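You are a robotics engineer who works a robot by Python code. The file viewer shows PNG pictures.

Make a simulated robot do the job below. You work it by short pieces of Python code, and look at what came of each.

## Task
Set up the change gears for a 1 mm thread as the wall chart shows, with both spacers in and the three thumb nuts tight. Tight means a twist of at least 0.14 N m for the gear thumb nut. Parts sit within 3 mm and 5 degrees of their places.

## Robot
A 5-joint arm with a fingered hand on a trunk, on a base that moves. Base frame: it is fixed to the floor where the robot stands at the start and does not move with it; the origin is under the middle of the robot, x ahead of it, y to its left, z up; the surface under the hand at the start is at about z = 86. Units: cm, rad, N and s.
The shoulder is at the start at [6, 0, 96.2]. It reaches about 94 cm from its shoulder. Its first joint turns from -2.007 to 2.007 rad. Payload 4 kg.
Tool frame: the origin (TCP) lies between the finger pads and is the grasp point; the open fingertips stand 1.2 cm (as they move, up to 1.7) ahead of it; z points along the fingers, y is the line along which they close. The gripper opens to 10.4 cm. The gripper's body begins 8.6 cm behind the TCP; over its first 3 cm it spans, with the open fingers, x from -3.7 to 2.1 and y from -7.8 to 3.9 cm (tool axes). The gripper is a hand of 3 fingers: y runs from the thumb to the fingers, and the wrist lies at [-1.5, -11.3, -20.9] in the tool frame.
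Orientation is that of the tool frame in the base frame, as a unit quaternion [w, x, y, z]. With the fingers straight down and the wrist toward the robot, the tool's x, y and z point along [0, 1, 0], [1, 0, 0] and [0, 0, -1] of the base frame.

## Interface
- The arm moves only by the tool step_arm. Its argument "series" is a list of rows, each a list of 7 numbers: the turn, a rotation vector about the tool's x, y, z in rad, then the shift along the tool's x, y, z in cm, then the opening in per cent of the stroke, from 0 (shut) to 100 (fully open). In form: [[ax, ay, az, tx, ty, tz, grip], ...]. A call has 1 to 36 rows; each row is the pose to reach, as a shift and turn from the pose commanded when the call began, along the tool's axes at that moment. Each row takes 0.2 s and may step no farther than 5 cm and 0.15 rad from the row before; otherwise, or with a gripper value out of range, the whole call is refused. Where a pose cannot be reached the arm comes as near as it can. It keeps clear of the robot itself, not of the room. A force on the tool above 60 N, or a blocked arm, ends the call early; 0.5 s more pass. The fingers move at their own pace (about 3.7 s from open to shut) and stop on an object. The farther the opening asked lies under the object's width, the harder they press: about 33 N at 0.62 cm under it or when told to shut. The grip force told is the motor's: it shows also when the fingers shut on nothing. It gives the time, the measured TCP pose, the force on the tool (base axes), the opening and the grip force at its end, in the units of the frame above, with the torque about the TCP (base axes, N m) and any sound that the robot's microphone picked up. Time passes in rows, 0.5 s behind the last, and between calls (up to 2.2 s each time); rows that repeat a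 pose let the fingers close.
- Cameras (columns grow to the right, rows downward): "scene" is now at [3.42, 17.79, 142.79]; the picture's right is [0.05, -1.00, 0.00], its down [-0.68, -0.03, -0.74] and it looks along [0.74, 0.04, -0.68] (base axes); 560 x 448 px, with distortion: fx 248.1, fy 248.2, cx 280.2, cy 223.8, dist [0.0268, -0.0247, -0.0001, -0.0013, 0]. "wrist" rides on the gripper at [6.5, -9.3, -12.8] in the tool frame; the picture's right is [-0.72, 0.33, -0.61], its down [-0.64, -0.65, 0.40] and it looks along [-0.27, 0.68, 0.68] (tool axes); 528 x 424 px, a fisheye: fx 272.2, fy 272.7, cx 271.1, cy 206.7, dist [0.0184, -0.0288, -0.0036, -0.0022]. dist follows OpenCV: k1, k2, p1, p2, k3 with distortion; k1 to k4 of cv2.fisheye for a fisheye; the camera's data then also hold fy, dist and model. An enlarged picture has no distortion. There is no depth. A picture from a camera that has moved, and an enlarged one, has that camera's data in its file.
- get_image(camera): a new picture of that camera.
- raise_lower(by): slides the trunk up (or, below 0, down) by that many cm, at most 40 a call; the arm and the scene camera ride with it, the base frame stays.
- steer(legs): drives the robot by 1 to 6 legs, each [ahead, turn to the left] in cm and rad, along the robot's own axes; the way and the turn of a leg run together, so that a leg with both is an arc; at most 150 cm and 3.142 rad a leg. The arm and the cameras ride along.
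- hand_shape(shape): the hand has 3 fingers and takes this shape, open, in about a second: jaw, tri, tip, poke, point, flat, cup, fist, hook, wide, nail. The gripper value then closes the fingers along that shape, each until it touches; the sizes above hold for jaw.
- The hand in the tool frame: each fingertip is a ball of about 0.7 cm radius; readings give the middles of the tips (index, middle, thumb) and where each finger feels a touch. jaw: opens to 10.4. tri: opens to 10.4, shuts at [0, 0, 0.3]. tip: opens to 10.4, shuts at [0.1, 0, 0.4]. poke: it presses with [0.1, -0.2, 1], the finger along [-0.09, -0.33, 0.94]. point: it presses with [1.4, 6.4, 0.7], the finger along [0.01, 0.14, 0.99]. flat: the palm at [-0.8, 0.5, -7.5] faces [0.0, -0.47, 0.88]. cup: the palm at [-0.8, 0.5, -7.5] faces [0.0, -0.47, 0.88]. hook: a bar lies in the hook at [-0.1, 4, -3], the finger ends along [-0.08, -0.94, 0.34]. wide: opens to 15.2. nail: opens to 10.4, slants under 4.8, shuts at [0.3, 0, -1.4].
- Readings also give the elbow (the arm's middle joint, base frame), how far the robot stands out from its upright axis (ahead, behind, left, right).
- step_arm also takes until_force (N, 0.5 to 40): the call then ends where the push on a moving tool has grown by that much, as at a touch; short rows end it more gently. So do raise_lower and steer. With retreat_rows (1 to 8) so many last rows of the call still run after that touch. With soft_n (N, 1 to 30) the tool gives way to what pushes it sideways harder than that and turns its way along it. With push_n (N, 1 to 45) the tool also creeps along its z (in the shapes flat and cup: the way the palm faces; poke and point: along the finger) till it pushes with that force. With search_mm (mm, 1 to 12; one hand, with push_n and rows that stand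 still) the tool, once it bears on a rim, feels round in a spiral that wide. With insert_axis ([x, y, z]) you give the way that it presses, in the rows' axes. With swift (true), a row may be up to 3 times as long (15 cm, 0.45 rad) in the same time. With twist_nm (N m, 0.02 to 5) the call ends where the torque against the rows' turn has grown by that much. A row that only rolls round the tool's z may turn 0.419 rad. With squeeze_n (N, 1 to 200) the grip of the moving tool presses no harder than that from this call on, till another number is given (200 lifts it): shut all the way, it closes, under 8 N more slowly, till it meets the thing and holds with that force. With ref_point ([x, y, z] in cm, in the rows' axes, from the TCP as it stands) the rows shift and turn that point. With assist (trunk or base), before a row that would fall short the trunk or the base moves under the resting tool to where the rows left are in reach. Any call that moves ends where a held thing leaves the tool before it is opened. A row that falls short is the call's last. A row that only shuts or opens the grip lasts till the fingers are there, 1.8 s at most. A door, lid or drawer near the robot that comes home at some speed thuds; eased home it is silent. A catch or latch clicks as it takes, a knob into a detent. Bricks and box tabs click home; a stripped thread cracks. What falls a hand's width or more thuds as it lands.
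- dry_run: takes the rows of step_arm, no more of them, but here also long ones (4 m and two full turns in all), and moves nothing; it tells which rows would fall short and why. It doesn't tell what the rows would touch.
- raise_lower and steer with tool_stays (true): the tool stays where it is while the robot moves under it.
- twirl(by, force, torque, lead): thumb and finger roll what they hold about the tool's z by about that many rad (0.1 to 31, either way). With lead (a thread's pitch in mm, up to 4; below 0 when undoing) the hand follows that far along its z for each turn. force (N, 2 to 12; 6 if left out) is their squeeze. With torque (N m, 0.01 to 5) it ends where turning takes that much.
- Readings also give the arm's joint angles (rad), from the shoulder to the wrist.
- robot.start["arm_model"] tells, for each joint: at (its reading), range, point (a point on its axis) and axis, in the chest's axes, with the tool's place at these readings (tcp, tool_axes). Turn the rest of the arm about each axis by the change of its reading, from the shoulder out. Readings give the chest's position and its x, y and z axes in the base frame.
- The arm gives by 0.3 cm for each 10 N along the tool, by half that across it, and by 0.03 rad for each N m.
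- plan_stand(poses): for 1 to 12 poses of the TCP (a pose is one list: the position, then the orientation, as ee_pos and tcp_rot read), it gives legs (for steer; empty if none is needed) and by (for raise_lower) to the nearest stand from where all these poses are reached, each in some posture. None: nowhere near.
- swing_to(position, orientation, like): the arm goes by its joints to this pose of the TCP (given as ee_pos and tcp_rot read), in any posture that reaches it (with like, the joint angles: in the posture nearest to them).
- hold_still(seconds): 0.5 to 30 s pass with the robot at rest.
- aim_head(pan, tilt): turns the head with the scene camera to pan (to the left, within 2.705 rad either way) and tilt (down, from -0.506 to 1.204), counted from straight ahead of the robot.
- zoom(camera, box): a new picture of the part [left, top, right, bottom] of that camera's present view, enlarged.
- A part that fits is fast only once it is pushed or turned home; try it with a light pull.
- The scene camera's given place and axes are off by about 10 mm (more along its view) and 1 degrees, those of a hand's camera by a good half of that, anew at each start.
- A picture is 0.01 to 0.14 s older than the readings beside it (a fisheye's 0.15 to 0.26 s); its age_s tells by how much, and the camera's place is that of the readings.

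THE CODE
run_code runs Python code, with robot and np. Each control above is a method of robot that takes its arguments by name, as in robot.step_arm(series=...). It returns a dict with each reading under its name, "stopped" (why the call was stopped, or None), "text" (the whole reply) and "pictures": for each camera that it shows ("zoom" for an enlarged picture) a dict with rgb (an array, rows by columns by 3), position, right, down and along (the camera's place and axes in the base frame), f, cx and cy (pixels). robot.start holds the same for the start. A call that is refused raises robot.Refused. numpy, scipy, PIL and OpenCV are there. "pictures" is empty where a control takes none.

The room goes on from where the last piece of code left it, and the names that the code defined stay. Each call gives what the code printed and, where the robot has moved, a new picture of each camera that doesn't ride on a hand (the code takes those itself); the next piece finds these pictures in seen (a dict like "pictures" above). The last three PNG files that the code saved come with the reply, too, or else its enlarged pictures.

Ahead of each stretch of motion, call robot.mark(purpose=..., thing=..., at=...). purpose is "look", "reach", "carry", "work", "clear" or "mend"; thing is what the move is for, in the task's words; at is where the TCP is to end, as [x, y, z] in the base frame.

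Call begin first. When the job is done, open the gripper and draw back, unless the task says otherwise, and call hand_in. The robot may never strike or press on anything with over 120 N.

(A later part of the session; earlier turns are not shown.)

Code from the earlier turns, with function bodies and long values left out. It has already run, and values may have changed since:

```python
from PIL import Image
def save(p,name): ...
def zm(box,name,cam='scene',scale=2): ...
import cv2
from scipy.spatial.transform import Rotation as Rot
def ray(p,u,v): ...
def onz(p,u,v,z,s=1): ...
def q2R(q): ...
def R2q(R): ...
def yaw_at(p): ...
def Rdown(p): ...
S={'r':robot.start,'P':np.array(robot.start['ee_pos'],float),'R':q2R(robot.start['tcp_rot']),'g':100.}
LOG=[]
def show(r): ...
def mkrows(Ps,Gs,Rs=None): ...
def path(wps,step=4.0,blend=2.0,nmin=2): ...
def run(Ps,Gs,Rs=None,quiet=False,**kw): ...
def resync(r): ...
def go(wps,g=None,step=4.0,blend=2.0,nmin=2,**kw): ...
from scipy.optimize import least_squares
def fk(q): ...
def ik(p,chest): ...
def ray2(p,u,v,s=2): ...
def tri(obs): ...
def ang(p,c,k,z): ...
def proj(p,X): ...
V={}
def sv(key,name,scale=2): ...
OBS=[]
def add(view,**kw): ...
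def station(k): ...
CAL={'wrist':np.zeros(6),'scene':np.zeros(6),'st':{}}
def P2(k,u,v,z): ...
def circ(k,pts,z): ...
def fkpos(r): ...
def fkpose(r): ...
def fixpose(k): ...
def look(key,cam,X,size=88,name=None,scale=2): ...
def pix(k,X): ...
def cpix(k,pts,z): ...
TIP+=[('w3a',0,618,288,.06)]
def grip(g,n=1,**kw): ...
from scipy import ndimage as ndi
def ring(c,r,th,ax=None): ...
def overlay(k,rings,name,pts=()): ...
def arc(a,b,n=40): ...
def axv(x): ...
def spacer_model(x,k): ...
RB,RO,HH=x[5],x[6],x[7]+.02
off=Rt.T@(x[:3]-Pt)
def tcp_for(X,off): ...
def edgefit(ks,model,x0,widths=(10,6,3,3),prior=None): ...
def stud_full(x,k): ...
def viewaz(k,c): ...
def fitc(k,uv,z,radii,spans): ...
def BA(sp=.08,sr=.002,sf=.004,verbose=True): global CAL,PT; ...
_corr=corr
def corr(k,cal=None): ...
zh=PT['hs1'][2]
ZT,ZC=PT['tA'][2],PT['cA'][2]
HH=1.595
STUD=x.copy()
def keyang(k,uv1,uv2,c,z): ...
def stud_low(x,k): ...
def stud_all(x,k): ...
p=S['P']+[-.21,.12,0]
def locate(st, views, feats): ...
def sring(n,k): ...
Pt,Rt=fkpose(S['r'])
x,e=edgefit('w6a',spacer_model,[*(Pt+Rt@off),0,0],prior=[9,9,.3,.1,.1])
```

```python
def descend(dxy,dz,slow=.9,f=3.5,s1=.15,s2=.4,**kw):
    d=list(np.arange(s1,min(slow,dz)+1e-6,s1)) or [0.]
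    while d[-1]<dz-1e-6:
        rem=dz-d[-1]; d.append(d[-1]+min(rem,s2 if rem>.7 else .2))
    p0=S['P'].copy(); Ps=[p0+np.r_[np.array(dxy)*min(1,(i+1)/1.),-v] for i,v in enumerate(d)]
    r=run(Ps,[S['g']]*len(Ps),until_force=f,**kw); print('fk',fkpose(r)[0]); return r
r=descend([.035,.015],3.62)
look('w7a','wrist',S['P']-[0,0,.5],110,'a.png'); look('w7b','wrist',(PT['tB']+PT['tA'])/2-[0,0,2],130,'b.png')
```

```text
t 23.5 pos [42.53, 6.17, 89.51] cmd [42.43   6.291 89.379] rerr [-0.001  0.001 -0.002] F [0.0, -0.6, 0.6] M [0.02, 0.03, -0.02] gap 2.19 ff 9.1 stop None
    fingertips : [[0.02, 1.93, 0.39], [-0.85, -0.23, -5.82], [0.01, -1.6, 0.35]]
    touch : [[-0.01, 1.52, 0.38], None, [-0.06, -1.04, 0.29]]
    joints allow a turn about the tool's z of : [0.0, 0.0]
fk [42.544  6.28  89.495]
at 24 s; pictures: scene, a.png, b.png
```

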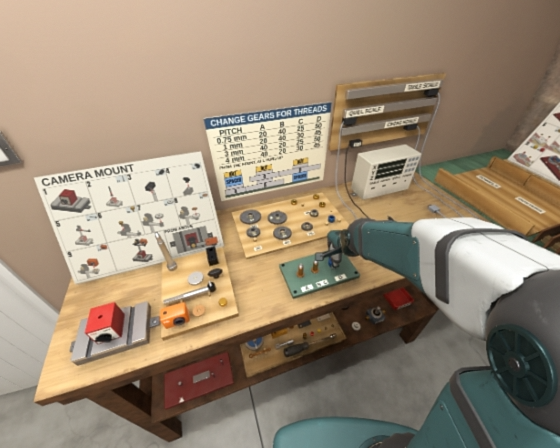

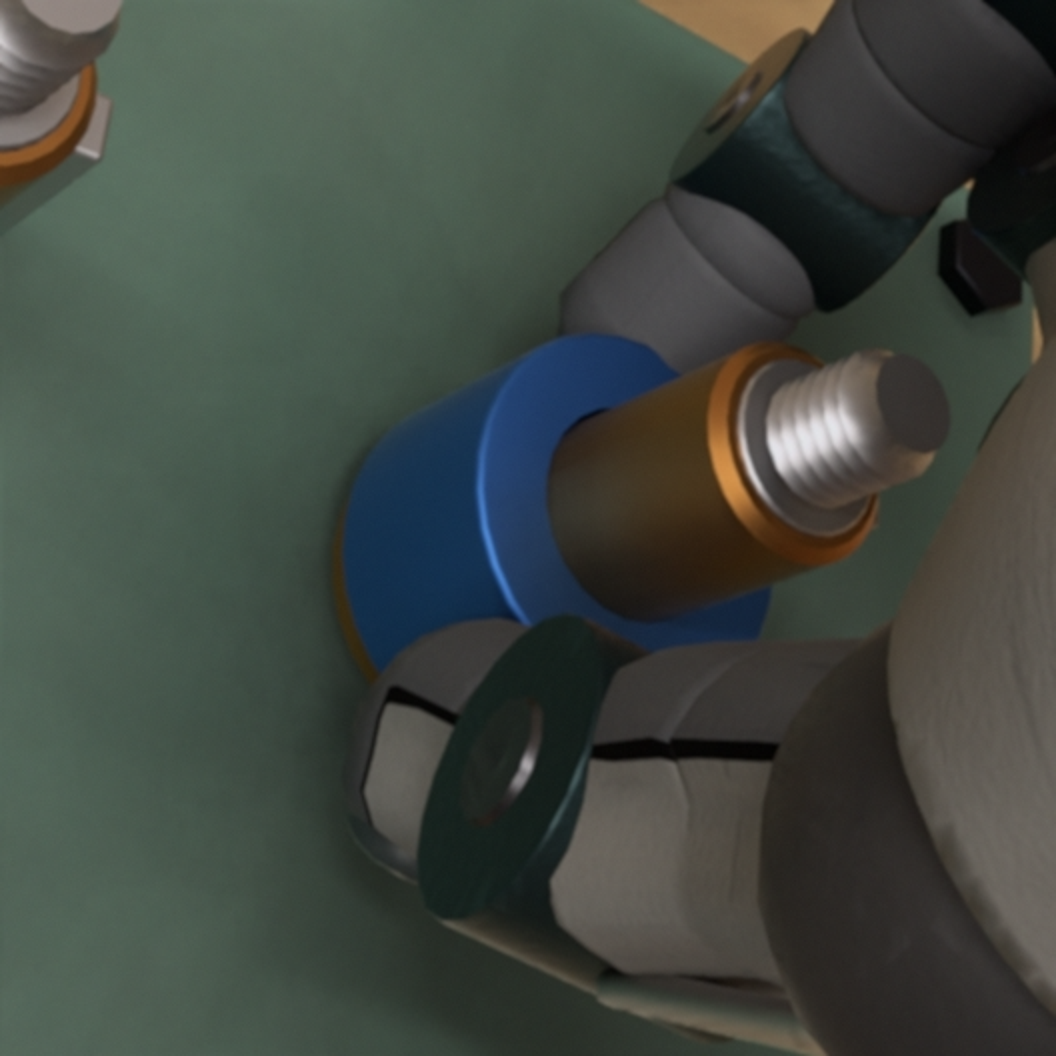

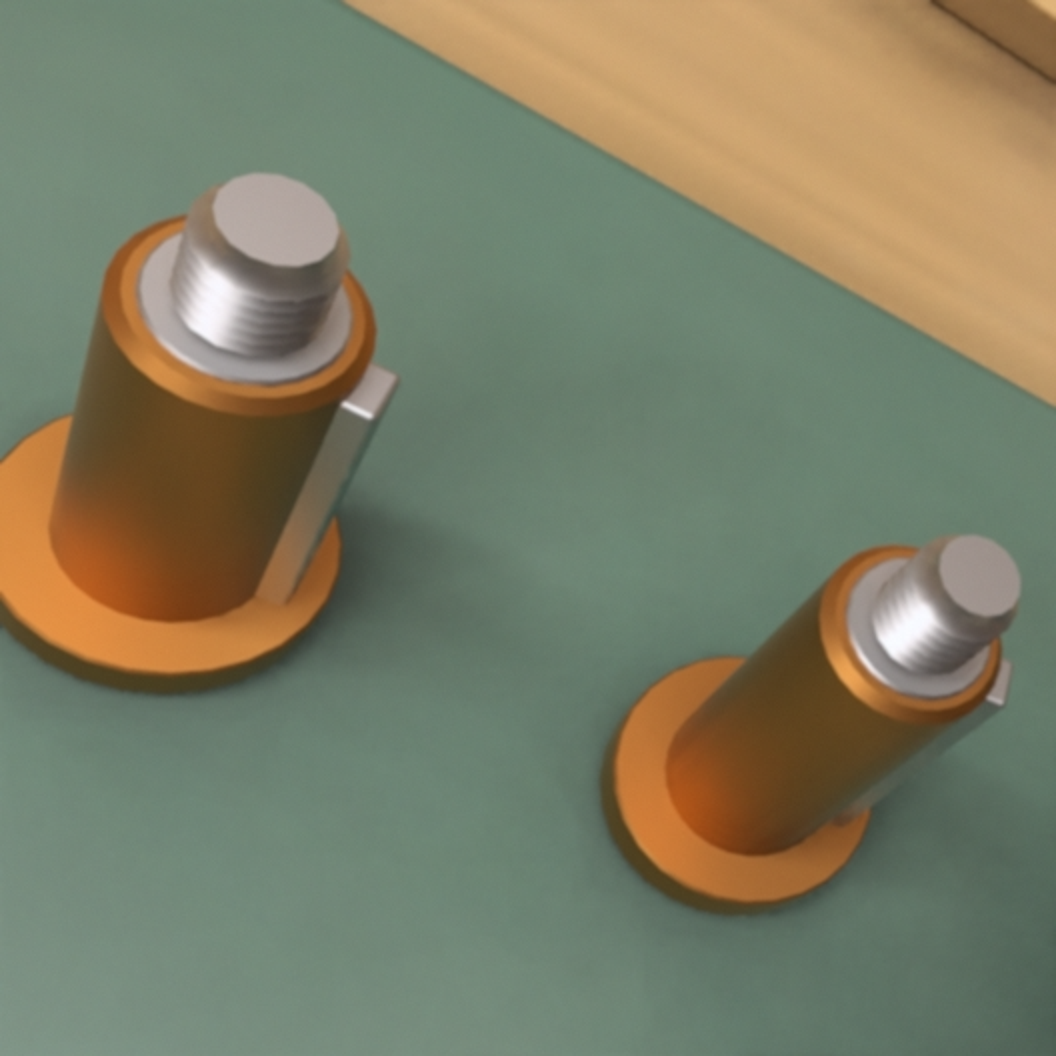

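```python
def stop_ring(n,k): return sring(n,k)[:2]
locate('w7',['w7a','w7b'],{'w7a':stop_ring('D','w7a'),'w7b':sring('A','w7b')+sring('B','w7b')})
Pt,Rt=fkpose(S['r'])
def sp_on(x,k):
    a=viewaz(k,x); return [(x[:3]-[0,0,.02],RO,arc(a-125,a-90,20),None),(x[:3]-[0,0,HH-.02],RO,arc(a-75,a-25,20),None),(x[:3],RB,arc(a-60,a+60,20),None)]
x,e=edgefit('w7a',sp_on,[*PT['tD'][:2],ZC+HH],prior=[.02,.02,1]); print('spacer bottom over collar',x[2]-HH-ZC,x,e)
print('keys',keyang('w7b',(401,378),(372,419),PT['tA'],ZT-1.2),keyang('w7b',(1012,664),(1004,704),PT['tB'],ZT-1.2),keyang('w7a',(113,100),(100,158),PT['tB'],ZT-1.2))
a=np.radians(viewaz('w7a',PT['tD'])-25); zs=np.arange(ZT-.95,ZT-.2,.005)
uv=proj(corr('w7a'),[[PT['tD'][0]+.39*np.cos(a),PT['tD'][1]+.39*np.sin(a),z] for z in zs]); pr=ndi.map_coordinates(V['w7a']['rgb'].mean(2),[uv[:,1],uv[:,0]],order=3); pr-=ndi.gaussian_filter1d(pr,15)
ps=np.arange(.07,.2,.002); print('pitch',ps[np.argmax([abs((pr*np.exp(2j*np.pi*zs/p)).sum()) for p in ps])])
for k,n in (('w3b','h25'),('w3d','h45')):
    a=viewaz(k,PT[n]); print(n,edgefit(k,lambda x,k:[(PT[n]-[0,0,x[0]],RO,arc(a-60,a+60),None)],[.78],widths=(10,5,3)))
print('40',keyang('w2c',(362,287),(337,315),PT['h40'],zh),keyang('w1d',(843,673),(831,688),PT['h40'],zh),'25',keyang('w3b',(631,169),(611,234),PT['h25'],zh))
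print('30',keyang('w1d',(484,264),(471,277),PT['h30'],zh),keyang('w2d',(243,721),(222,730),PT['h30'],zh),'45',keyang('w3d',(578,663),(621,694),PT['h45'],zh),'20',keyang('w3c',(715,828),(713,871),PT['h20'],zh),keyang('w2b',(445,633),(441,670),PT['h20'],zh))
print({n:round(np.degrees(yaw_at(PT[n])),1) for n in PT if n[0] in 'htn'})
```

```text
station w7 [-0.05  -0.036 -0.011] (0.47, 260, 300)
spacer bottom over collar 0.01712893380501157 [42.605  6.23  89.749] (0.25, 58, 60)
keys (-68.0, 0.868, 0.362) (-62.6, 0.86, 0.346) (-62.5, 0.865, 0.358)
pitch 0.12800000000000006
h25 (array([0.819]), (0.37, 31, 40))
h45 (array([0.77]), (0.15, 23, 40))
40 (-66.6, 0.951, 0.442) (-67.0, 0.905, 0.542) 25 (-67.2, 0.942, 0.465)
30 (-67.7, 0.941, 0.521) (-62.5, 0.923, 0.472) 45 (-162.1, 0.921, 0.449) 20 (119.1, 0.912, 0.485) (118.7, 0.919, 0.453)
{'h20': np.float64(7.5), 'h25': np.float64(10.8), 'h30': np.float64(27.2), 'h40': np.float64(19.1), 'h45': np.float64(18.7), 'h50': np.float64(25.9), 'hs1': np.float64(6.4), 'hs2': np.float64(2.7), 'nn1': np.float64(12.4), 'nn2': np.float64(5.7), 'nn3': np.float64(4.4), 'tA': np.float64(18.9), 'tB': np.float64(13.0), 'tD': np.float64(6.0)}
at 24 s; pictures: none, as the robot has not moved
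```

```python
robot.mark(purpose='clear',thing='spacer on stud D',at=[float(S['P'][0]),float(S['P'][1]),95.])
r=grip(33)
tg=np.r_[PT['h40'][:2],89.35]; tg=tcp_for(tg,np.array([0,.1,0]))
robot.mark(purpose='reach',thing='gear B, 40 teeth',at=[float(tg[0]),float(tg[1]),89.])
r=go([np.r_[S['P'][:2],95.6],np.r_[tg[:2],94.5],tg],blend=[1.8,2.5],step=3.6); print(fkpose(r)[0])
look('w8a','wrist',PT['h40']-[0,0,.5],130,'a.png'); look('s8a','scene',PT['h40'],60,'b.png')
```

```text
t 24.8 pos [42.52, 6.16, 89.54] cmd [42.43   6.291 89.379] rerr [-0.001  0.001 -0.002] F [-0.7, -1.5, 1.3] M [0.02, 0.0, -0.03] gap 3.55 ff 0.1 stop None
    mean force : [-0.07, -0.14, 0.84]
    fingertips : [[-0.03, 2.51, 0.41], [-0.85, -0.44, -4.92], [0.01, -2.5, 0.26]]
    touch : [None, [-0.42, 0.2, -2.7], None]
    joints allow a turn about the tool's z of : [0.0, 0.0]
t 27.8 pos [55.64, 21.59, 89.37] cmd [55.566 21.507 89.35 ] rerr [0.    0.    0.003] F [-0.5, 1.2, 0.6] M [0.01, 0.0, 0.05] gap 3.51 ff 0.2 stop None
    fingertips : [[-0.01, 2.44, 0.36], [-0.95, -0.36, -4.7], [0.01, -2.5, 0.26]]
    joints allow a turn about the tool's z of : [0.0, 0.0]
[55.566 21.515 89.274]
at 28 s; pictures: scene, a.png, b.png
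```

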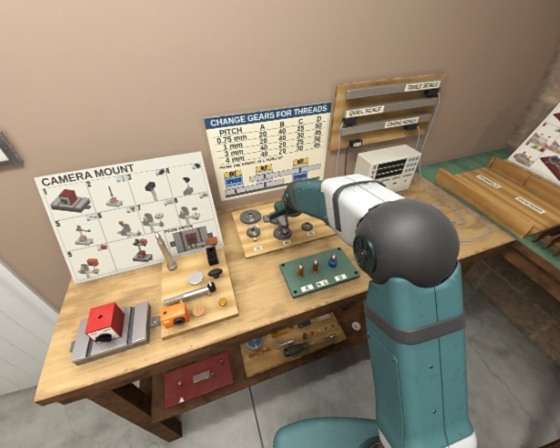

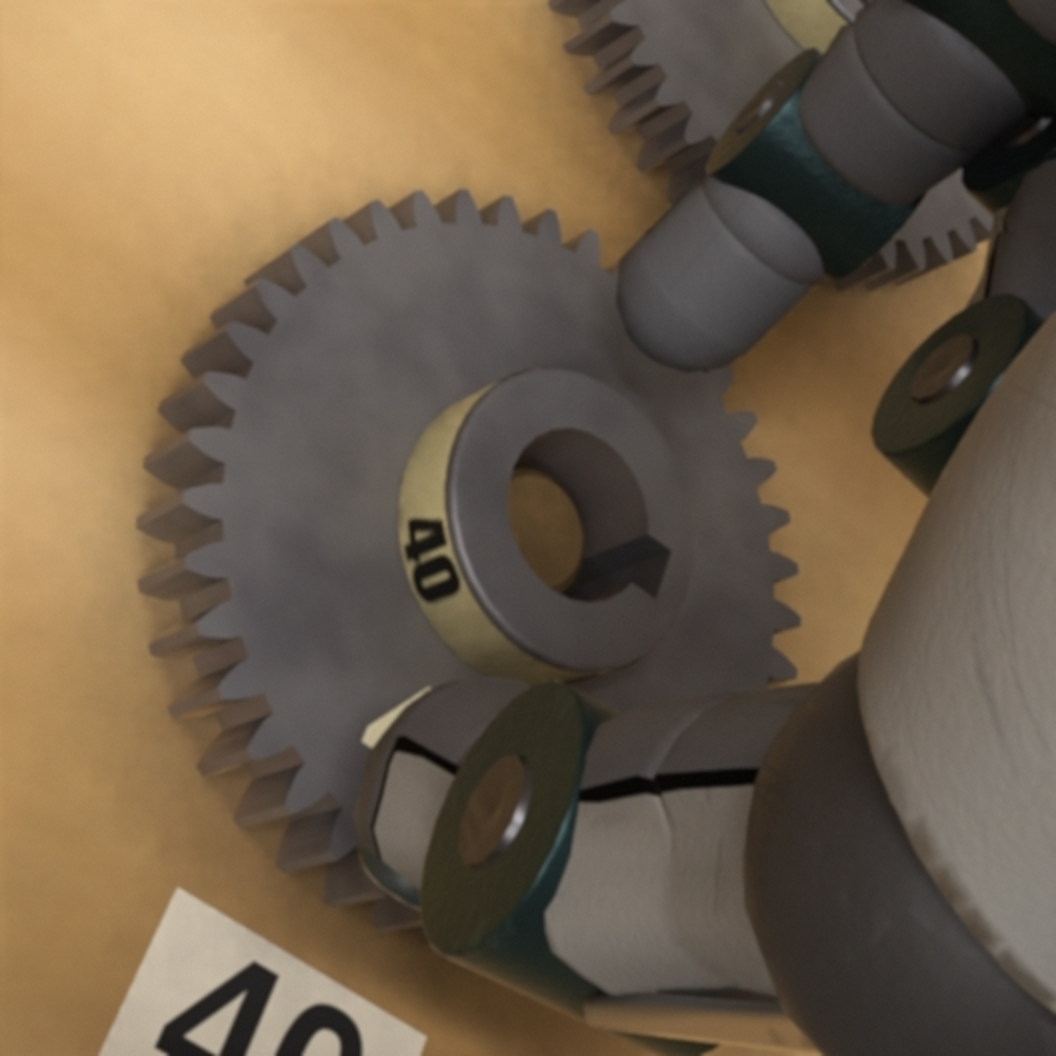

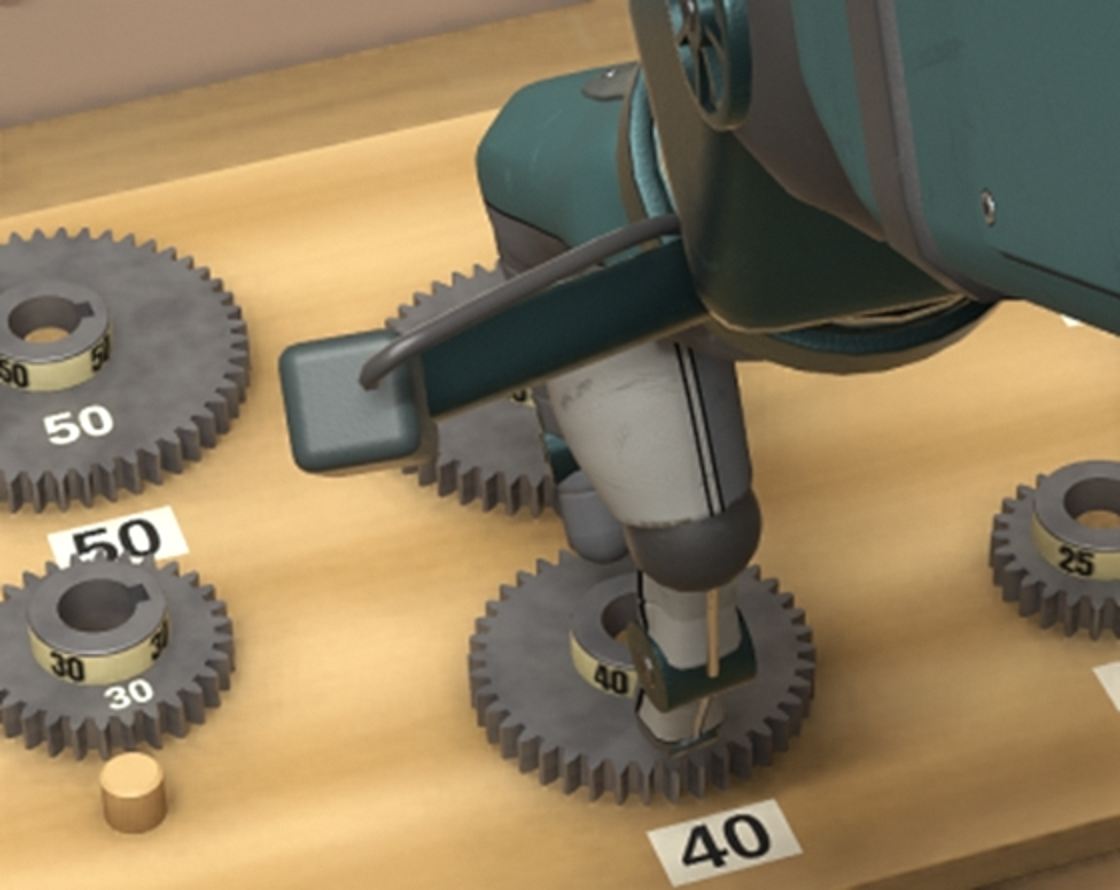

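```python
def frame(ax,ph):
    ax=np.array([0,0,1.]) if ax is None else ax
    e1=np.array([np.cos(ph),np.sin(ph),0]); e1=e1-ax*(e1@ax); e1/=np.linalg.norm(e1); return np.stack([e1,np.cross(ax,e1),ax],1)
def seg(a,b,n):
    a,b=np.array(a,float),np.array(b,float); t=np.linspace(0,1,n)[:,None]; P=a+(b-a)*t; return P,P+(b-a)/np.linalg.norm(b-a)*.01
def rg(c,r,th,ax=None): return ring(c,r,th,ax),ring(c,r,th+.01,ax)
def fit2(ks,model,x0,widths=(10,6,3,2),prior=None):
    ks=[ks] if isinstance(ks,str) else ks; x=np.array(x0,float); C={k:corr(k) for k in ks}
    I={k:[ndi.spline_filter(ndi.gaussian_filter(np.sqrt(V[k]['rgb'][...,c].astype(float)+8),.8)) for c in range(3)] for k in ks}
    for wd in widths:
        E={}
        for k in ks:
            A,B=model(x,k); p=proj(C[k],A); t=proj(C[k],B)-p; n=np.c_[t[:,1],-t[:,0]]; n/=np.linalg.norm(n,axis=1)[:,None]
            s=np.arange(-wd,wd+.01,.2); Q=p[:,None]+n[:,None]*s[None,:,None]
            pr=np.stack([ndi.map_coordinates(I[k][c],[Q[...,1],Q[...,0]],order=3,mode='nearest',prefilter=False) for c in range(3)],-1)
            g=np.linalg.norm(np.gradient(pr,axis=1),axis=-1); j=(g*np.exp(-.5*(s/(wd*1.5))**2)).argmax(1)
            H,Wd=V[k]['rgb'].shape[:2]
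            ok=(j>0)&(j<len(s)-1)&(g.max(1)>.012)&(p[:,0]>2)&(p[:,1]>2)&(p[:,0]<Wd-3)&(p[:,1]<H-3)
            E[k]=(p+n*s[j][:,None],n,ok)
        nE=sum(E[k][2].sum() for k in ks); sc=max(.6,wd/4)
        def f(x): return np.concatenate([(((proj(C[k],model(x,k)[0])-E[k][0])*E[k][1]).sum(1))[E[k][2]] for k in ks])
        def fr(x):
            e=f(x); e=np.sign(e)*sc*np.sqrt(np.log1p((e/sc)**2))
            return e if prior is None else np.r_[e,(x-np.array(x0))/np.array(prior)]
        x=least_squares(fr,x).x
    e=f(x); return x,(round(float(np.median(np.abs(e))),2),int((np.abs(e)<1).sum()),sum(len(E[k][2]) for k in ks))
def hidden(k,X):
    # points hidden by thumb or index, by rough capsules in the tool frame
    if 'r' not in V[k]: return np.zeros(len(X),bool)
    r=V[k]['r']; Pt,Rt=fkpose(r); ft=np.array(r['fingertips']); o=corr(k)['position']; h=np.zeros(len(X),bool)
    balls=[(ft[2]+(np.array([0,-3.2,-5.])-ft[2])*t,.95+.45*min(1,t*3)) for t in np.linspace(0,1,9)]+[(np.array([0,-3.3,z]),1.9) for z in(-6.5,-8,-9.5)]+[(ft[0]+np.array([0,0,-1.])*t,.8+.2*min(1,t)) for t in np.arange(0,5,.6)]
    D=X-o; L=np.linalg.norm(D,axis=1); D=D/L[:,None]
    for c,rad in balls:
        c=Pt+Rt@c-o; t=D@c; h|=(np.linalg.norm(c-D*t[:,None],axis=1)<rad)&(t<L+.3)
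    return h
def part_pts(x,N,a,onstud=False):
    # x: hub-top centre, tilt x,y, keyway angle ; a: view azimuth (deg)
    ax=axv(x); F=frame(ax,x[5]); c=np.array(x[:3]); L=[]
    def loc(PQ): return c+PQ[0]@F.T,c+PQ[1]@F.T
    if not onstud:
        L.append(loc(rg([0,0,0],RB,arc(24,336,70))))
        L+= [loc(seg([.948,-.17,0],[.948,.17,0],6)),loc(seg([.73,.225,0],[.9,.225,0],5)),loc(seg([.73,-.225,0],[.9,-.225,0],5))]
    if N:
        rp=N*.075
        L.append(rg(c-ax*.8,RO,arc(a-75,a+60,40),ax))
        for i in range(N):
            Rz=Rot.from_rotvec([0,0,2*np.pi*i/N]).as_matrix()
            for sg in(1,-1):
                P,Q=seg([rp-.02,sg*TW[0],-.8],[rp+.09,sg*TW[1],-.8],3); L.append(loc((P@Rz.T,Q@Rz.T)))
    else:
        L.append(rg(c-ax*.02,RO,arc(a+95,a+265,50),ax)); L.append(rg(c-ax*(HH-.02),RO,arc(a-80,a+80,50),ax))
    return np.concatenate([l[0] for l in L]),np.concatenate([l[1] for l in L])
TW=[.1,.058]
def fitpart(k,N,x0,prior=(1,1,.3,.05,.05,.3),widths=(8,5,3,2,2),name=None,onstud=False,mask=None):
    x0=np.array(x0,float); a=viewaz(k,x0); A0=part_pts(x0,N,a,onstud)[0]; keep=~hidden(k,A0)
    if mask is not None: keep&=mask(A0)
    m=lambda x,k:tuple(q[keep] for q in part_pts(x,N,a,onstud))
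    x,e=fit2(k,m,x0,widths,prior)
    Pt,Rt=fkpose(V[k]['r']); st=CAL['st'].get(station(k),np.zeros(6))[:3]
    print(k,'N',N,'c',x[:3],'tilt deg',np.degrees(x[3:5]).round(1),'key',np.degrees(x[5]).round(1),e,'in hand',Rt.T@(x[:3]-Pt-st))
    if name:
        im=cv2.resize(V[k]['rgb'],None,fx=2,fy=2,interpolation=cv2.INTER_CUBIC); im=(255*(im/255.)**.75).astype(np.uint8)
        for u,v in pix(k,m(x,k)[0]): cv2.circle(im,(int(round(u)),int(round(v))),1,(255,0,0),-1)
        Image.fromarray(im).save(name)
    return x
c,d=circ('w8a',[(567,428),(510,490),(590,602),(640,490)],zh); print(c,d)
x40=fitpart('w8a',40,[*c,zh,0,0,np.radians(-67)],widths=(4,3,2,2),name='a.png')
print(P2('w8a',178,887,PT['l401'][2])-PT['l401'],P2('w8a',428,1038,PT['l401'][2])-PT['l402'])
```

```text
[55.569 21.605] 1.4119628315770927
w8a N 40 c [55.516 21.626 88.717] tilt deg [ 0.2 -0.1] key -67.2 (0.2, 207, 219) in hand [ 0.121 -0.009  0.557]
[-0.1   0.08  0.  ] [-0.096  0.081  0.   ]
at 28 s; pictures: a.png
```

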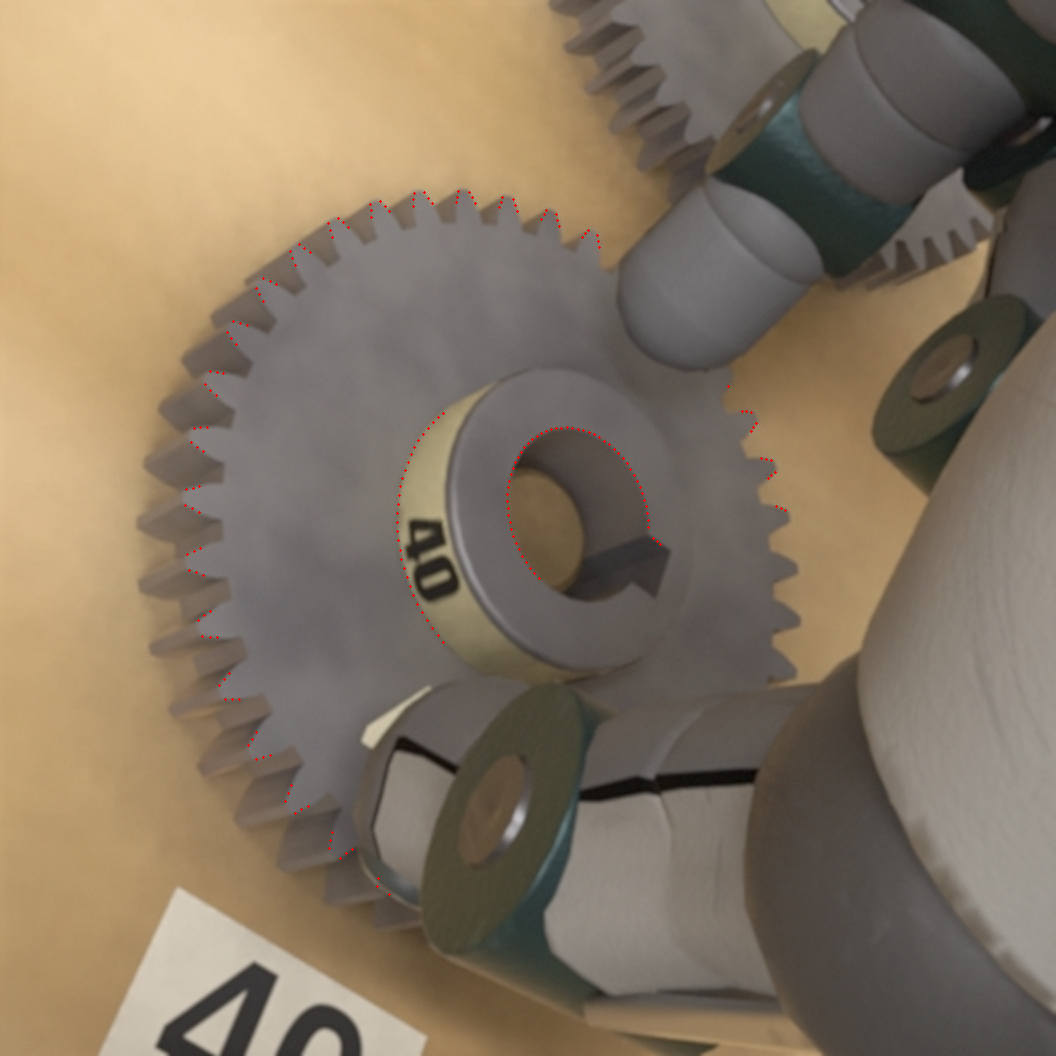

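```python
def hidden(k,X):
    if 'r' not in V[k]: return np.zeros(len(X),bool)
    r=V[k]['r']; Pt,Rt=fkpose(r); ft=np.array(r['fingertips']); o=corr(k)['position']; h=np.zeros(len(X),bool)
    balls=[(ft[2]+np.array([0,-1.2,-4.])*t,.98) for t in np.linspace(0,1,9)]+[(np.array([0,ft[2][1]*.5-2.2,z]),1.45) for z in(-5.5,-7)]+[(ft[0]+np.array([0,0.05,-1.])*t,.78+.17*min(1,t)) for t in np.arange(0,5,.5)]
    D=X-o; L=np.linalg.norm(D,axis=1); D=D/L[:,None]
    for c,rad in balls:
        c=Pt+Rt@c-o; t=D@c; h|=(np.linalg.norm(c-D*t[:,None],axis=1)<rad)&(t<L+.3)
    return h
TWS={}
for k,n,N,ka in (('w2c','h40',40,-67.2),('w3b','h25',25,-67.2),('w3d','h45',45,-162.1),('w2b','h20',20,119),('w1d','h30',30,-63)):
    x0=np.r_[PT[n],0,0,np.radians(ka),.1,.058]; a=viewaz(k,x0)
    def m(x,k):
        TW[:]=x[6:8]; return part_pts(x,N,a)
    x,e=fit2(k,m,x0,(3,3,2,2),[1,1,1e-3,1e-4,1e-4,1,1,1]); print(N,x,np.degrees(x[5]),e); TWS[N]=x[6:8]
_fitpart=fitpart
def fitpart(k,N,x0,**kw):
    if N: TW[:]=TWS[N]
    return _fitpart(k,N,x0,**kw)
x40=fitpart('w8a',40,[*c,zh,0,0,np.radians(-67)],widths=(4,3,2,2),prior=(1,1,.3,.002,.002,.3),name='a.png')
```

```text
40 [55.676 21.531 88.652  0.     0.    -1.173  0.111  0.069] -67.21054933561206 (0.2, 285, 366)
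25 [59.146 13.249 88.652  0.    -0.    -1.171  0.109  0.068] -67.11635507035425 (0.2, 218, 276)
45 [63.533 23.785 88.652  0.     0.    -2.858  0.108  0.067] -163.73800844115559 (0.2, 370, 396)
20 [66.273 10.514 88.652  0.    -0.     2.086  0.111  0.072] 119.53398419856045 (0.19, 208, 246)
30 [55.554 31.324 88.652  0.     0.    -1.106  0.112  0.067] -63.34957459256391 (0.21, 262, 306)
w8a N 40 c [55.598 21.604 88.61 ] tilt deg [ 0.1 -0. ] key -67.2 (0.19, 258, 272) in hand [0.073 0.062 0.664]
at 28 s; pictures: a.png
```

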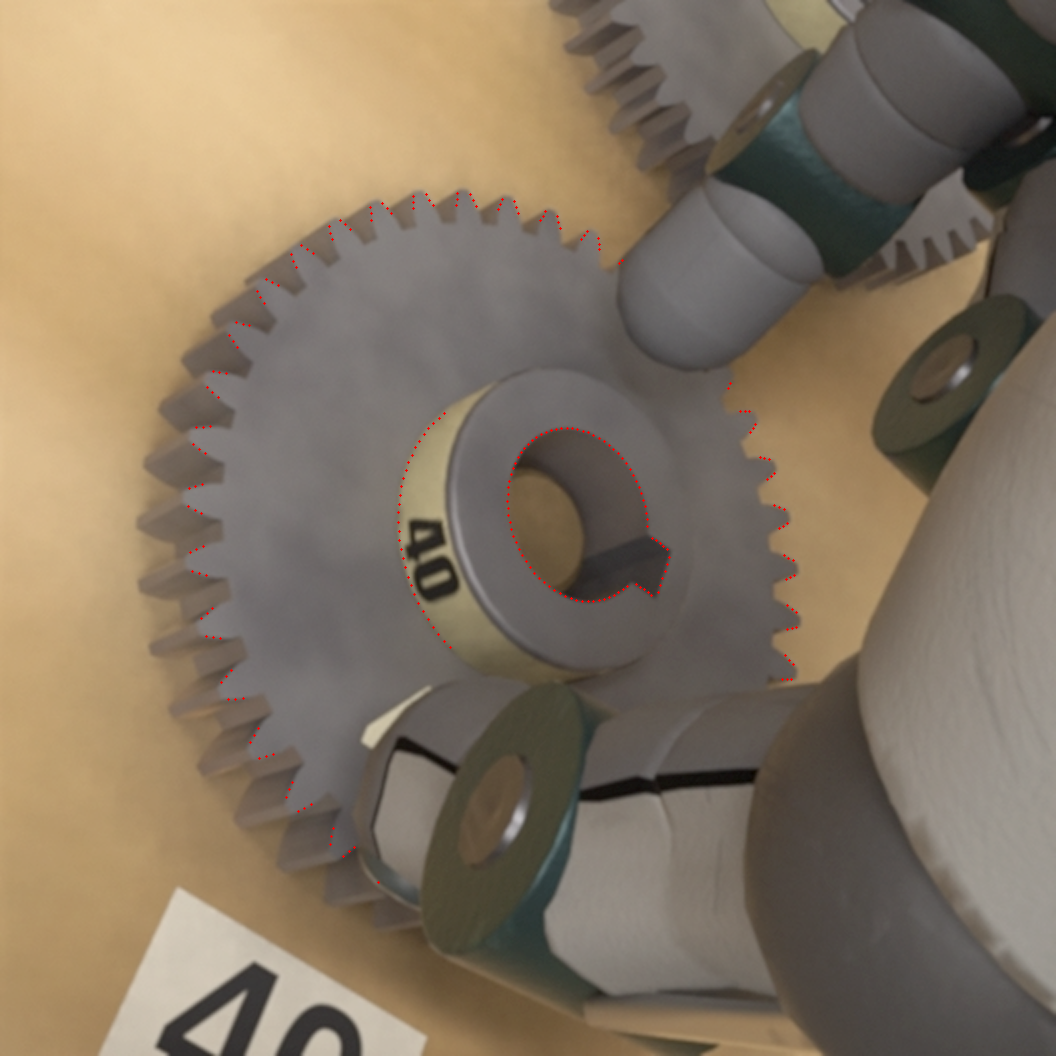

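```python
r=descend([0,0],.4,slow=.4,f=2.5,s1=.1)
robot.mark(purpose='work',thing='gear B, turn its keyway to suit the key',at=[float(v) for v in S['P']])
r=robot.twirl(by=-0.185,force=6); print(r['text']); S['r']=r; print(fkpose(r)[0])
look('w9a','wrist',PT['h40']-[0,0,.5],130,'a.png')
```

```text
t 28.9 pos [55.6, 21.65, 88.94] cmd [55.566 21.507 88.95 ] rerr [0.    0.    0.004] F [-0.1, 0.0, -0.3] M [-0.02, -0.03, 0.0] gap 3.51 ff 0.1 stop None
    fingertips : [[-0.01, 2.44, 0.36], [-0.95, -0.36, -4.7], [0.01, -2.5, 0.26]]
    touch : [[0.32, 2.57, 1.17], None, None]
    joints allow a turn about the tool's z of : [0.0, 0.0]
fk [55.683 21.555 89.086]
time_s: 38.2
ee_pos: [55.55, 21.62, 88.93]
tcp_rot: [0.001, 0.581, 0.814, 0.001]
contact_force: [0.0, -0.3, 1.5]
mean force: [0.72, 0.19, 1.63]
moment: [0.0, -0.05, 0.02]
finger_gap: 2.76
finger_force: 0.0
shape: tip
fingertips: [[-0.01, 1.97, 0.39], [-0.85, -0.42, -5.12], [0.12, -2.2, 0.32]]
touch: [[0.29, 2.19, 1.18], -, -]
joint angles: [-0.333, 0.44, 0.0, 1.681, 0.0, 0.374, 0.002]
elbow: [15.2, 5.72, 125.21]
trunk travel left (down, up): [-47.5, 51.5]
robot x, y, heading: [-8.14, 0.14, -0.005]
stands out: [68.2, 28.6, 32.6, 32.6]
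chest position: [-7.91, 0.05, 96.21]
chest axes: [[1.0, -0.0001, 0.0001], [0.0001, 1.0, -0.0001], [-0.0001, 0.0001, 1.0]]
head pan, tilt: [0.051, 0.744]
fingers rolled: -0.175
strokes: 3
[55.619 21.533 89.069]
at 38 s; pictures: scene, a.png
```

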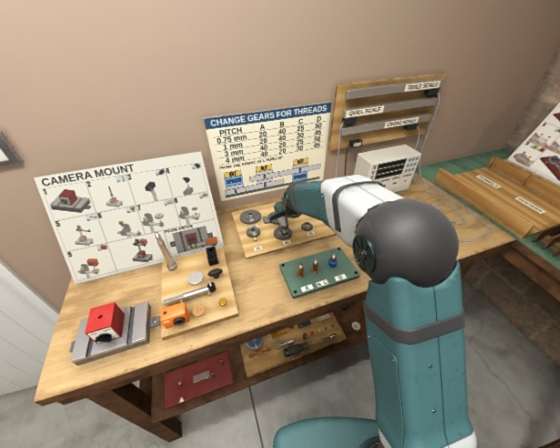

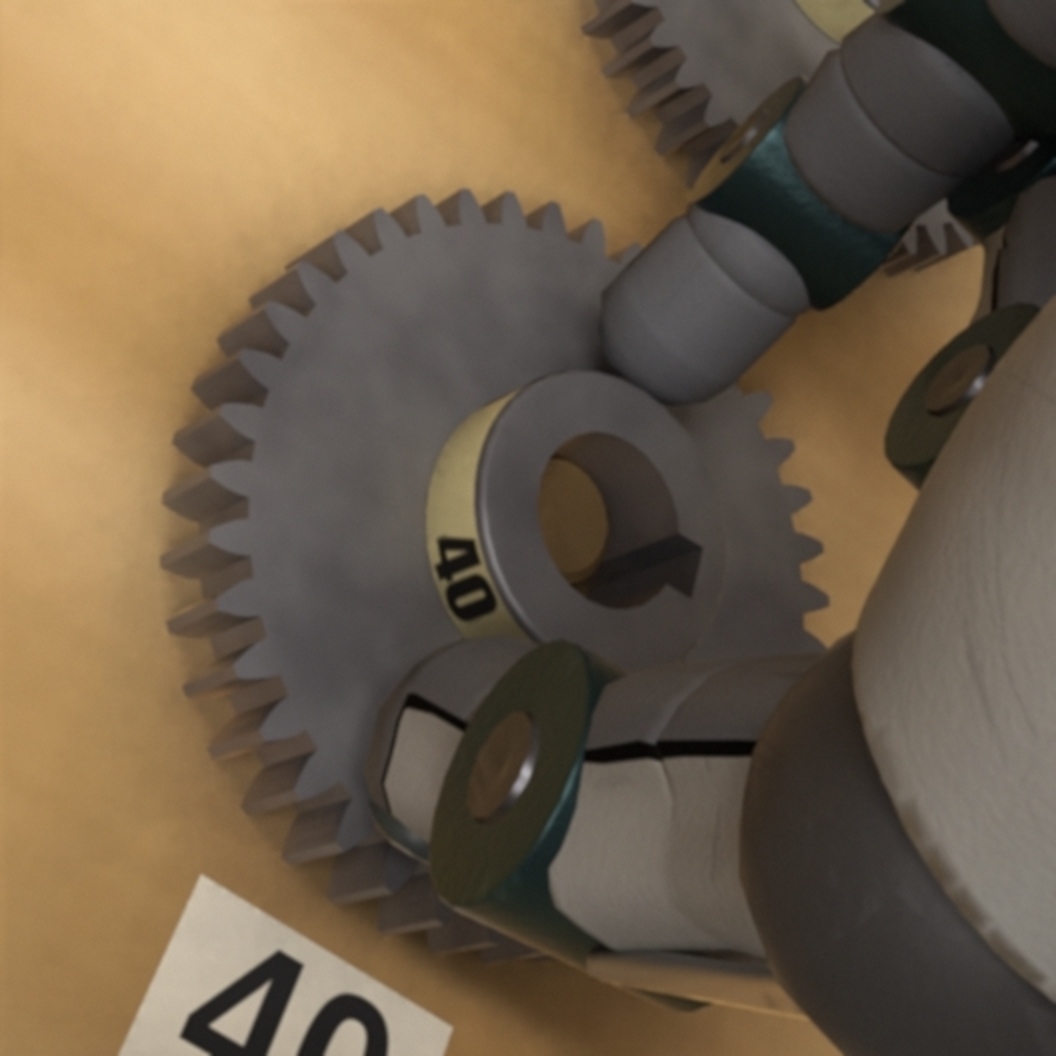

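```python
c,d=circ('w9a',[(595,433),(538,497),(622,608),(670,495)],zh); print(c,d, keyang('w9a',(703,550),(693,597),[*c,zh],zh))
ka=keyang('w9a',(703,550),(693,597),[*c,zh],zh)[0]
x40=fitpart('w9a',40,[*c,zh,0,0,np.radians(ka)],widths=(5,3,2,2),prior=(1,1,.3,.02,.02,.3),name='a.png')
print(P2('w9a',202,874,PT['l401'][2])-PT['l401'],P2('w9a',454,1027,PT['l401'][2])-PT['l402'])
```

```text
[55.754 21.427] 1.4320396934447228 (-62.3, 0.97, 0.431)
w9a N 40 c [55.628 21.47  88.807] tilt deg [ 0.  -0.2] key -62.6 (0.2, 257, 270) in hand [-0.063 -0.012  0.262]
[0.119 0.06  0.   ] [0.138 0.039 0.   ]
at 38 s; pictures: a.png
```

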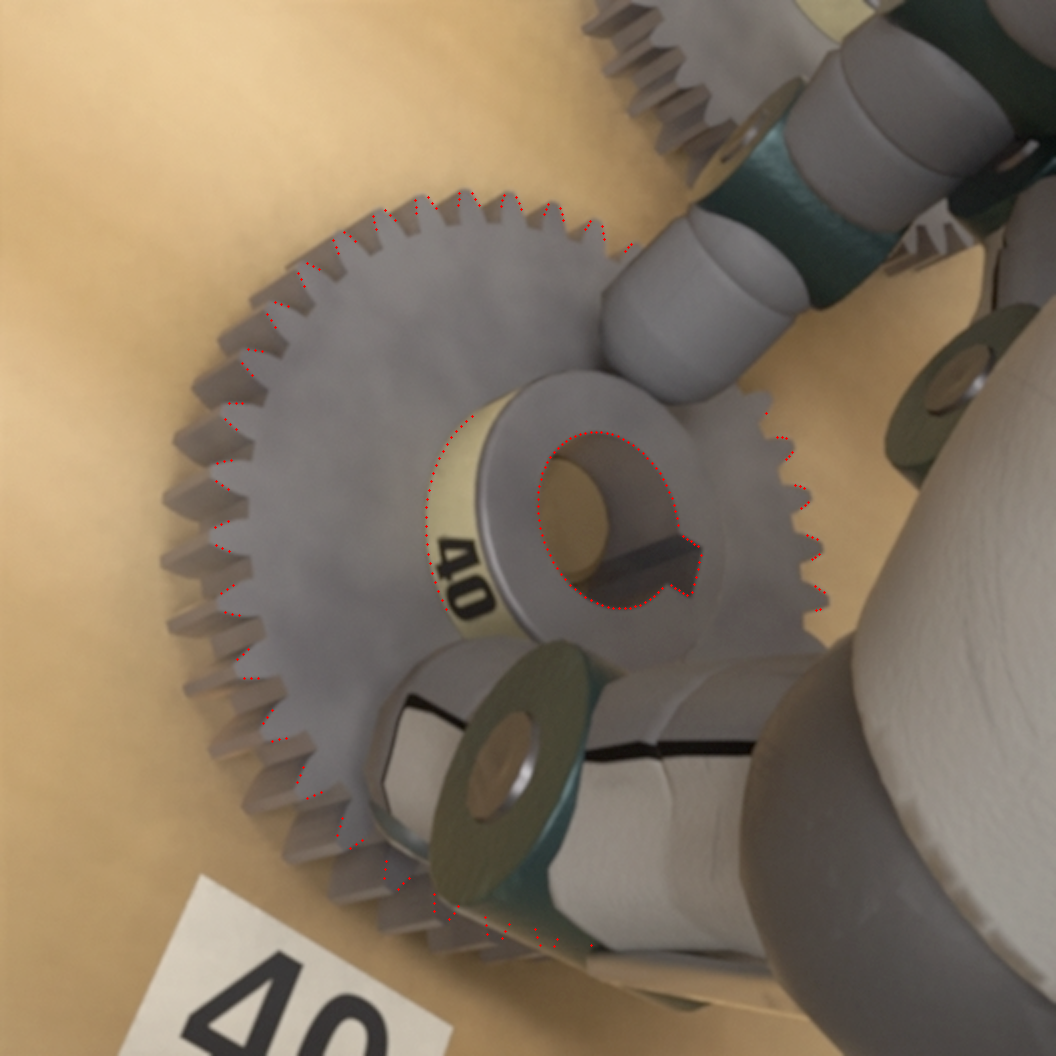

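```python
r=run([S['P']+[0,0,.1]],[28])
def twirl(**kw):
    r=robot.twirl(**kw); S['r']=r; LOG.append({k:v for k,v in r.items() if k!='pictures'}); show(r); return r
r=twirl(by=-0.13,force=6)
look('w10a','wrist',PT['h40']-[0,0,.5],130,'a.png')
def autofit(k,N,c0,angs,name='a.png',prior=(1,1,.3,.02,.02,.3),onstud=False,mask=None):
    # centre from the bore, then the best keyway angle, then the full fit
    if N: TW[:]=TWS[N]
    c0=np.array(c0,float); th=arc(0,356,90); A=ring(c0,RB,th); keep=~hidden(k,A)
    C=corr(k); G=np.sqrt(sum(ndi.gaussian_gradient_magnitude(np.sqrt(V[k]['rgb'][...,i]+8.),1.2)**2 for i in range(3))); G=np.minimum(G,.45)
    def sc(A):
        uv=proj(C,A); return ndi.map_coordinates(G,[uv[:,1],uv[:,0]],order=1).mean()
    a=viewaz(k,c0); R2=ring(c0-[0,0,.8 if N else HH],RO,arc(a-75,a+30,30)); A=np.r_[A[keep],R2[~hidden(k,R2)]]
    best=max(((sc(A+[dx,dy,0]),dx,dy) for dx in np.arange(-.8,.81,.04) for dy in np.arange(-.8,.81,.04)))
    c=c0+[best[1],best[2],0]; ss=[]
    for an in angs:
        A=part_pts(np.r_[c,0,0,np.radians(an)],N,a)[0]; h=~hidden(k,A); i=np.arange(len(A))
        ss.append(sc(A[h&(i<70)])*2+(sc(A[h&(i>=70)&(i<86)]) if (h&(i>=70)&(i<86)).sum()>3 else .2)+(sc(A[h&(i>=126)]) if N else 0))
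    an=angs[int(np.argmax(ss))]
    return fitpart(k,N,np.r_[c,0,0,np.radians(an)],widths=(5,4,3,2,2),prior=prior,name=name,mask=mask)
x40=autofit('w10a',40,PT['h40'],np.arange(-80,-35,1.))
```

```text
t 38.9 pos [55.53, 21.44, 89.15] cmd [55.566 21.507 89.05 ] rerr [0.    0.    0.001] F [-0.1, 0.4, -0.3] M [0.03, 0.02, -0.01] gap 3.14 ff 0.0 stop None
    fingertips : [[-0.02, 2.26, 0.37], [-0.89, -0.34, -4.81], [0.05, -2.28, 0.25]]
    joints allow a turn about the tool's z of : [0.0, 0.0]
t 46.2 pos [55.53, 21.43, 89.14] cmd [55.566 21.507 89.05 ] rerr [0.    0.    0.001] F [0.0, 0.3, 0.0] M [0.04, -0.02, 0.02] gap 3.14 ff 0.0 stop None
    mean force : [0.36, -0.02, 0.47]
    fingertips : [[-0.02, 2.26, 0.37], [-0.87, -0.34, -5.07], [0.02, -2.15, 0.18]]
    fingers rolled : -0.105
    strokes : 2
w10a N 40 c [55.586 21.439 88.705] tilt deg [ 0.1 -0.1] key -61.3 (0.19, 258, 278) in hand [-0.079  0.001  0.33 ]
at 46 s; pictures: scene, a.png
```

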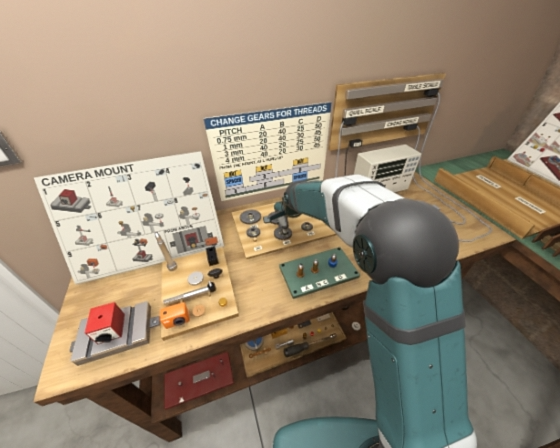

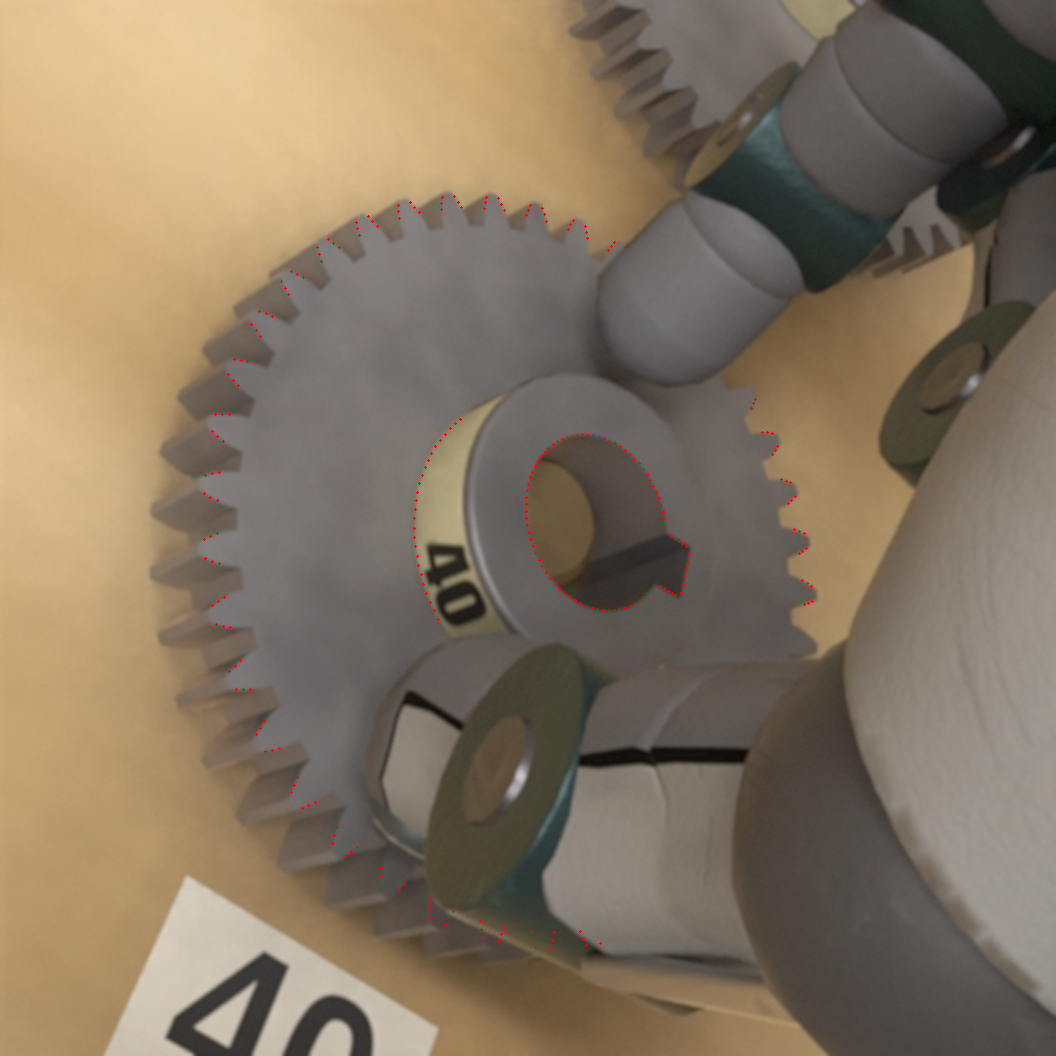

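```python
r=twirl(by=-0.195,force=6)
look('w11a','wrist',PT['h40']-[0,0,.5],130)
x40=autofit('w11a',40,PT['h40'],np.arange(-80,-35,1.))
```

```text
t 55.4 pos [55.52, 21.44, 89.08] cmd [55.566 21.507 89.05 ] rerr [0.    0.    0.001] F [-0.3, -0.2, -0.3] M [0.02, -0.01, 0.02] gap 2.98 ff 0.0 stop None
    mean force : [0.78, 0.28, 0.93]
    fingertips : [[0.09, 2.09, 0.45], [-0.88, -0.33, -5.01], [-0.16, -2.25, 0.19]]
    fingers rolled : -0.192
    strokes : 3
w11a N 40 c [55.593 21.435 88.714] tilt deg [ 0.1 -0.1] key -59.4 (0.19, 253, 268) in hand [-0.015  0.008  0.319]
at 55 s; pictures: scene, a.png
```

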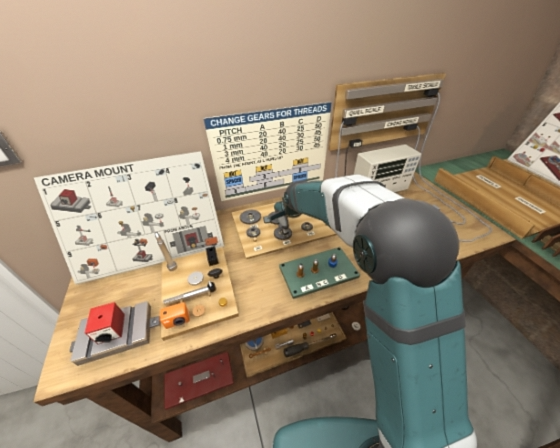

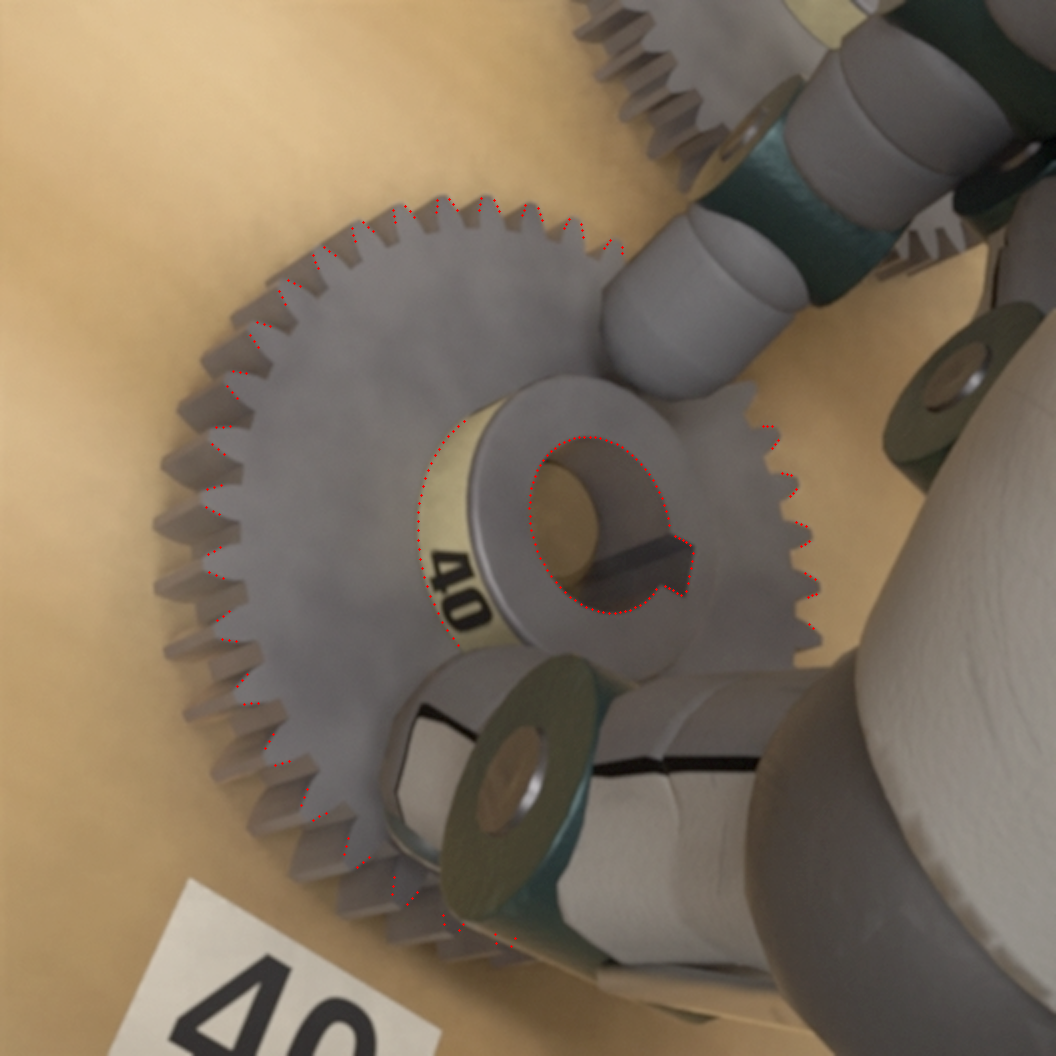

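```python
robot.mark(purpose='carry',thing='gear B, 40 teeth, onto the middle stud',at=[40.3,11.35,90.])
p=S['P']-[0,0,.12]
r=run([p,p,p,p],[28,28,0,0],squeeze_n=10)
look('w12a','wrist',PT['h40']-[0,0,.5],130)
x40=autofit('w12a',40,PT['h40'],np.arange(-80,-35,1.))
if r['finger_gap']>1.8:
    r=go([S['P']+[0,0,1.6]],step=.6)
    look('w13a','wrist',S['P']-[0,0,.8],130)
    x40=autofit('w13a',40,S['P']-[0,0,.25],np.arange(-80,-35,1.),name='b.png',prior=(1,1,.3,.1,.1,.3))
```

```text
t 57.3 pos [55.56, 21.49, 89.06] cmd [55.566 21.507 88.93 ] rerr [-0.003 -0.     0.002] F [2.1, 1.3, 2.4] M [0.03, -0.02, 0.0] gap 1.79 ff 9.7 stop None
    mean force : [1.07, 0.36, 2.02]
    fingertips : [[0.0, 1.73, 0.34], [-0.93, -0.38, -5.29], [0.03, -1.69, 0.28]]
    touch : [[0.06, 1.31, 0.54], None, [-0.02, -1.22, 0.47]]
    joints allow a turn about the tool's z of : [0.0, 0.0]
w12a N 40 c [55.623 21.416 88.727] tilt deg [ 0.1 -0. ] key -59.5 (0.19, 233, 245) in hand [-0.043 -0.071  0.294]
at 57 s; pictures: scene, a.png
```

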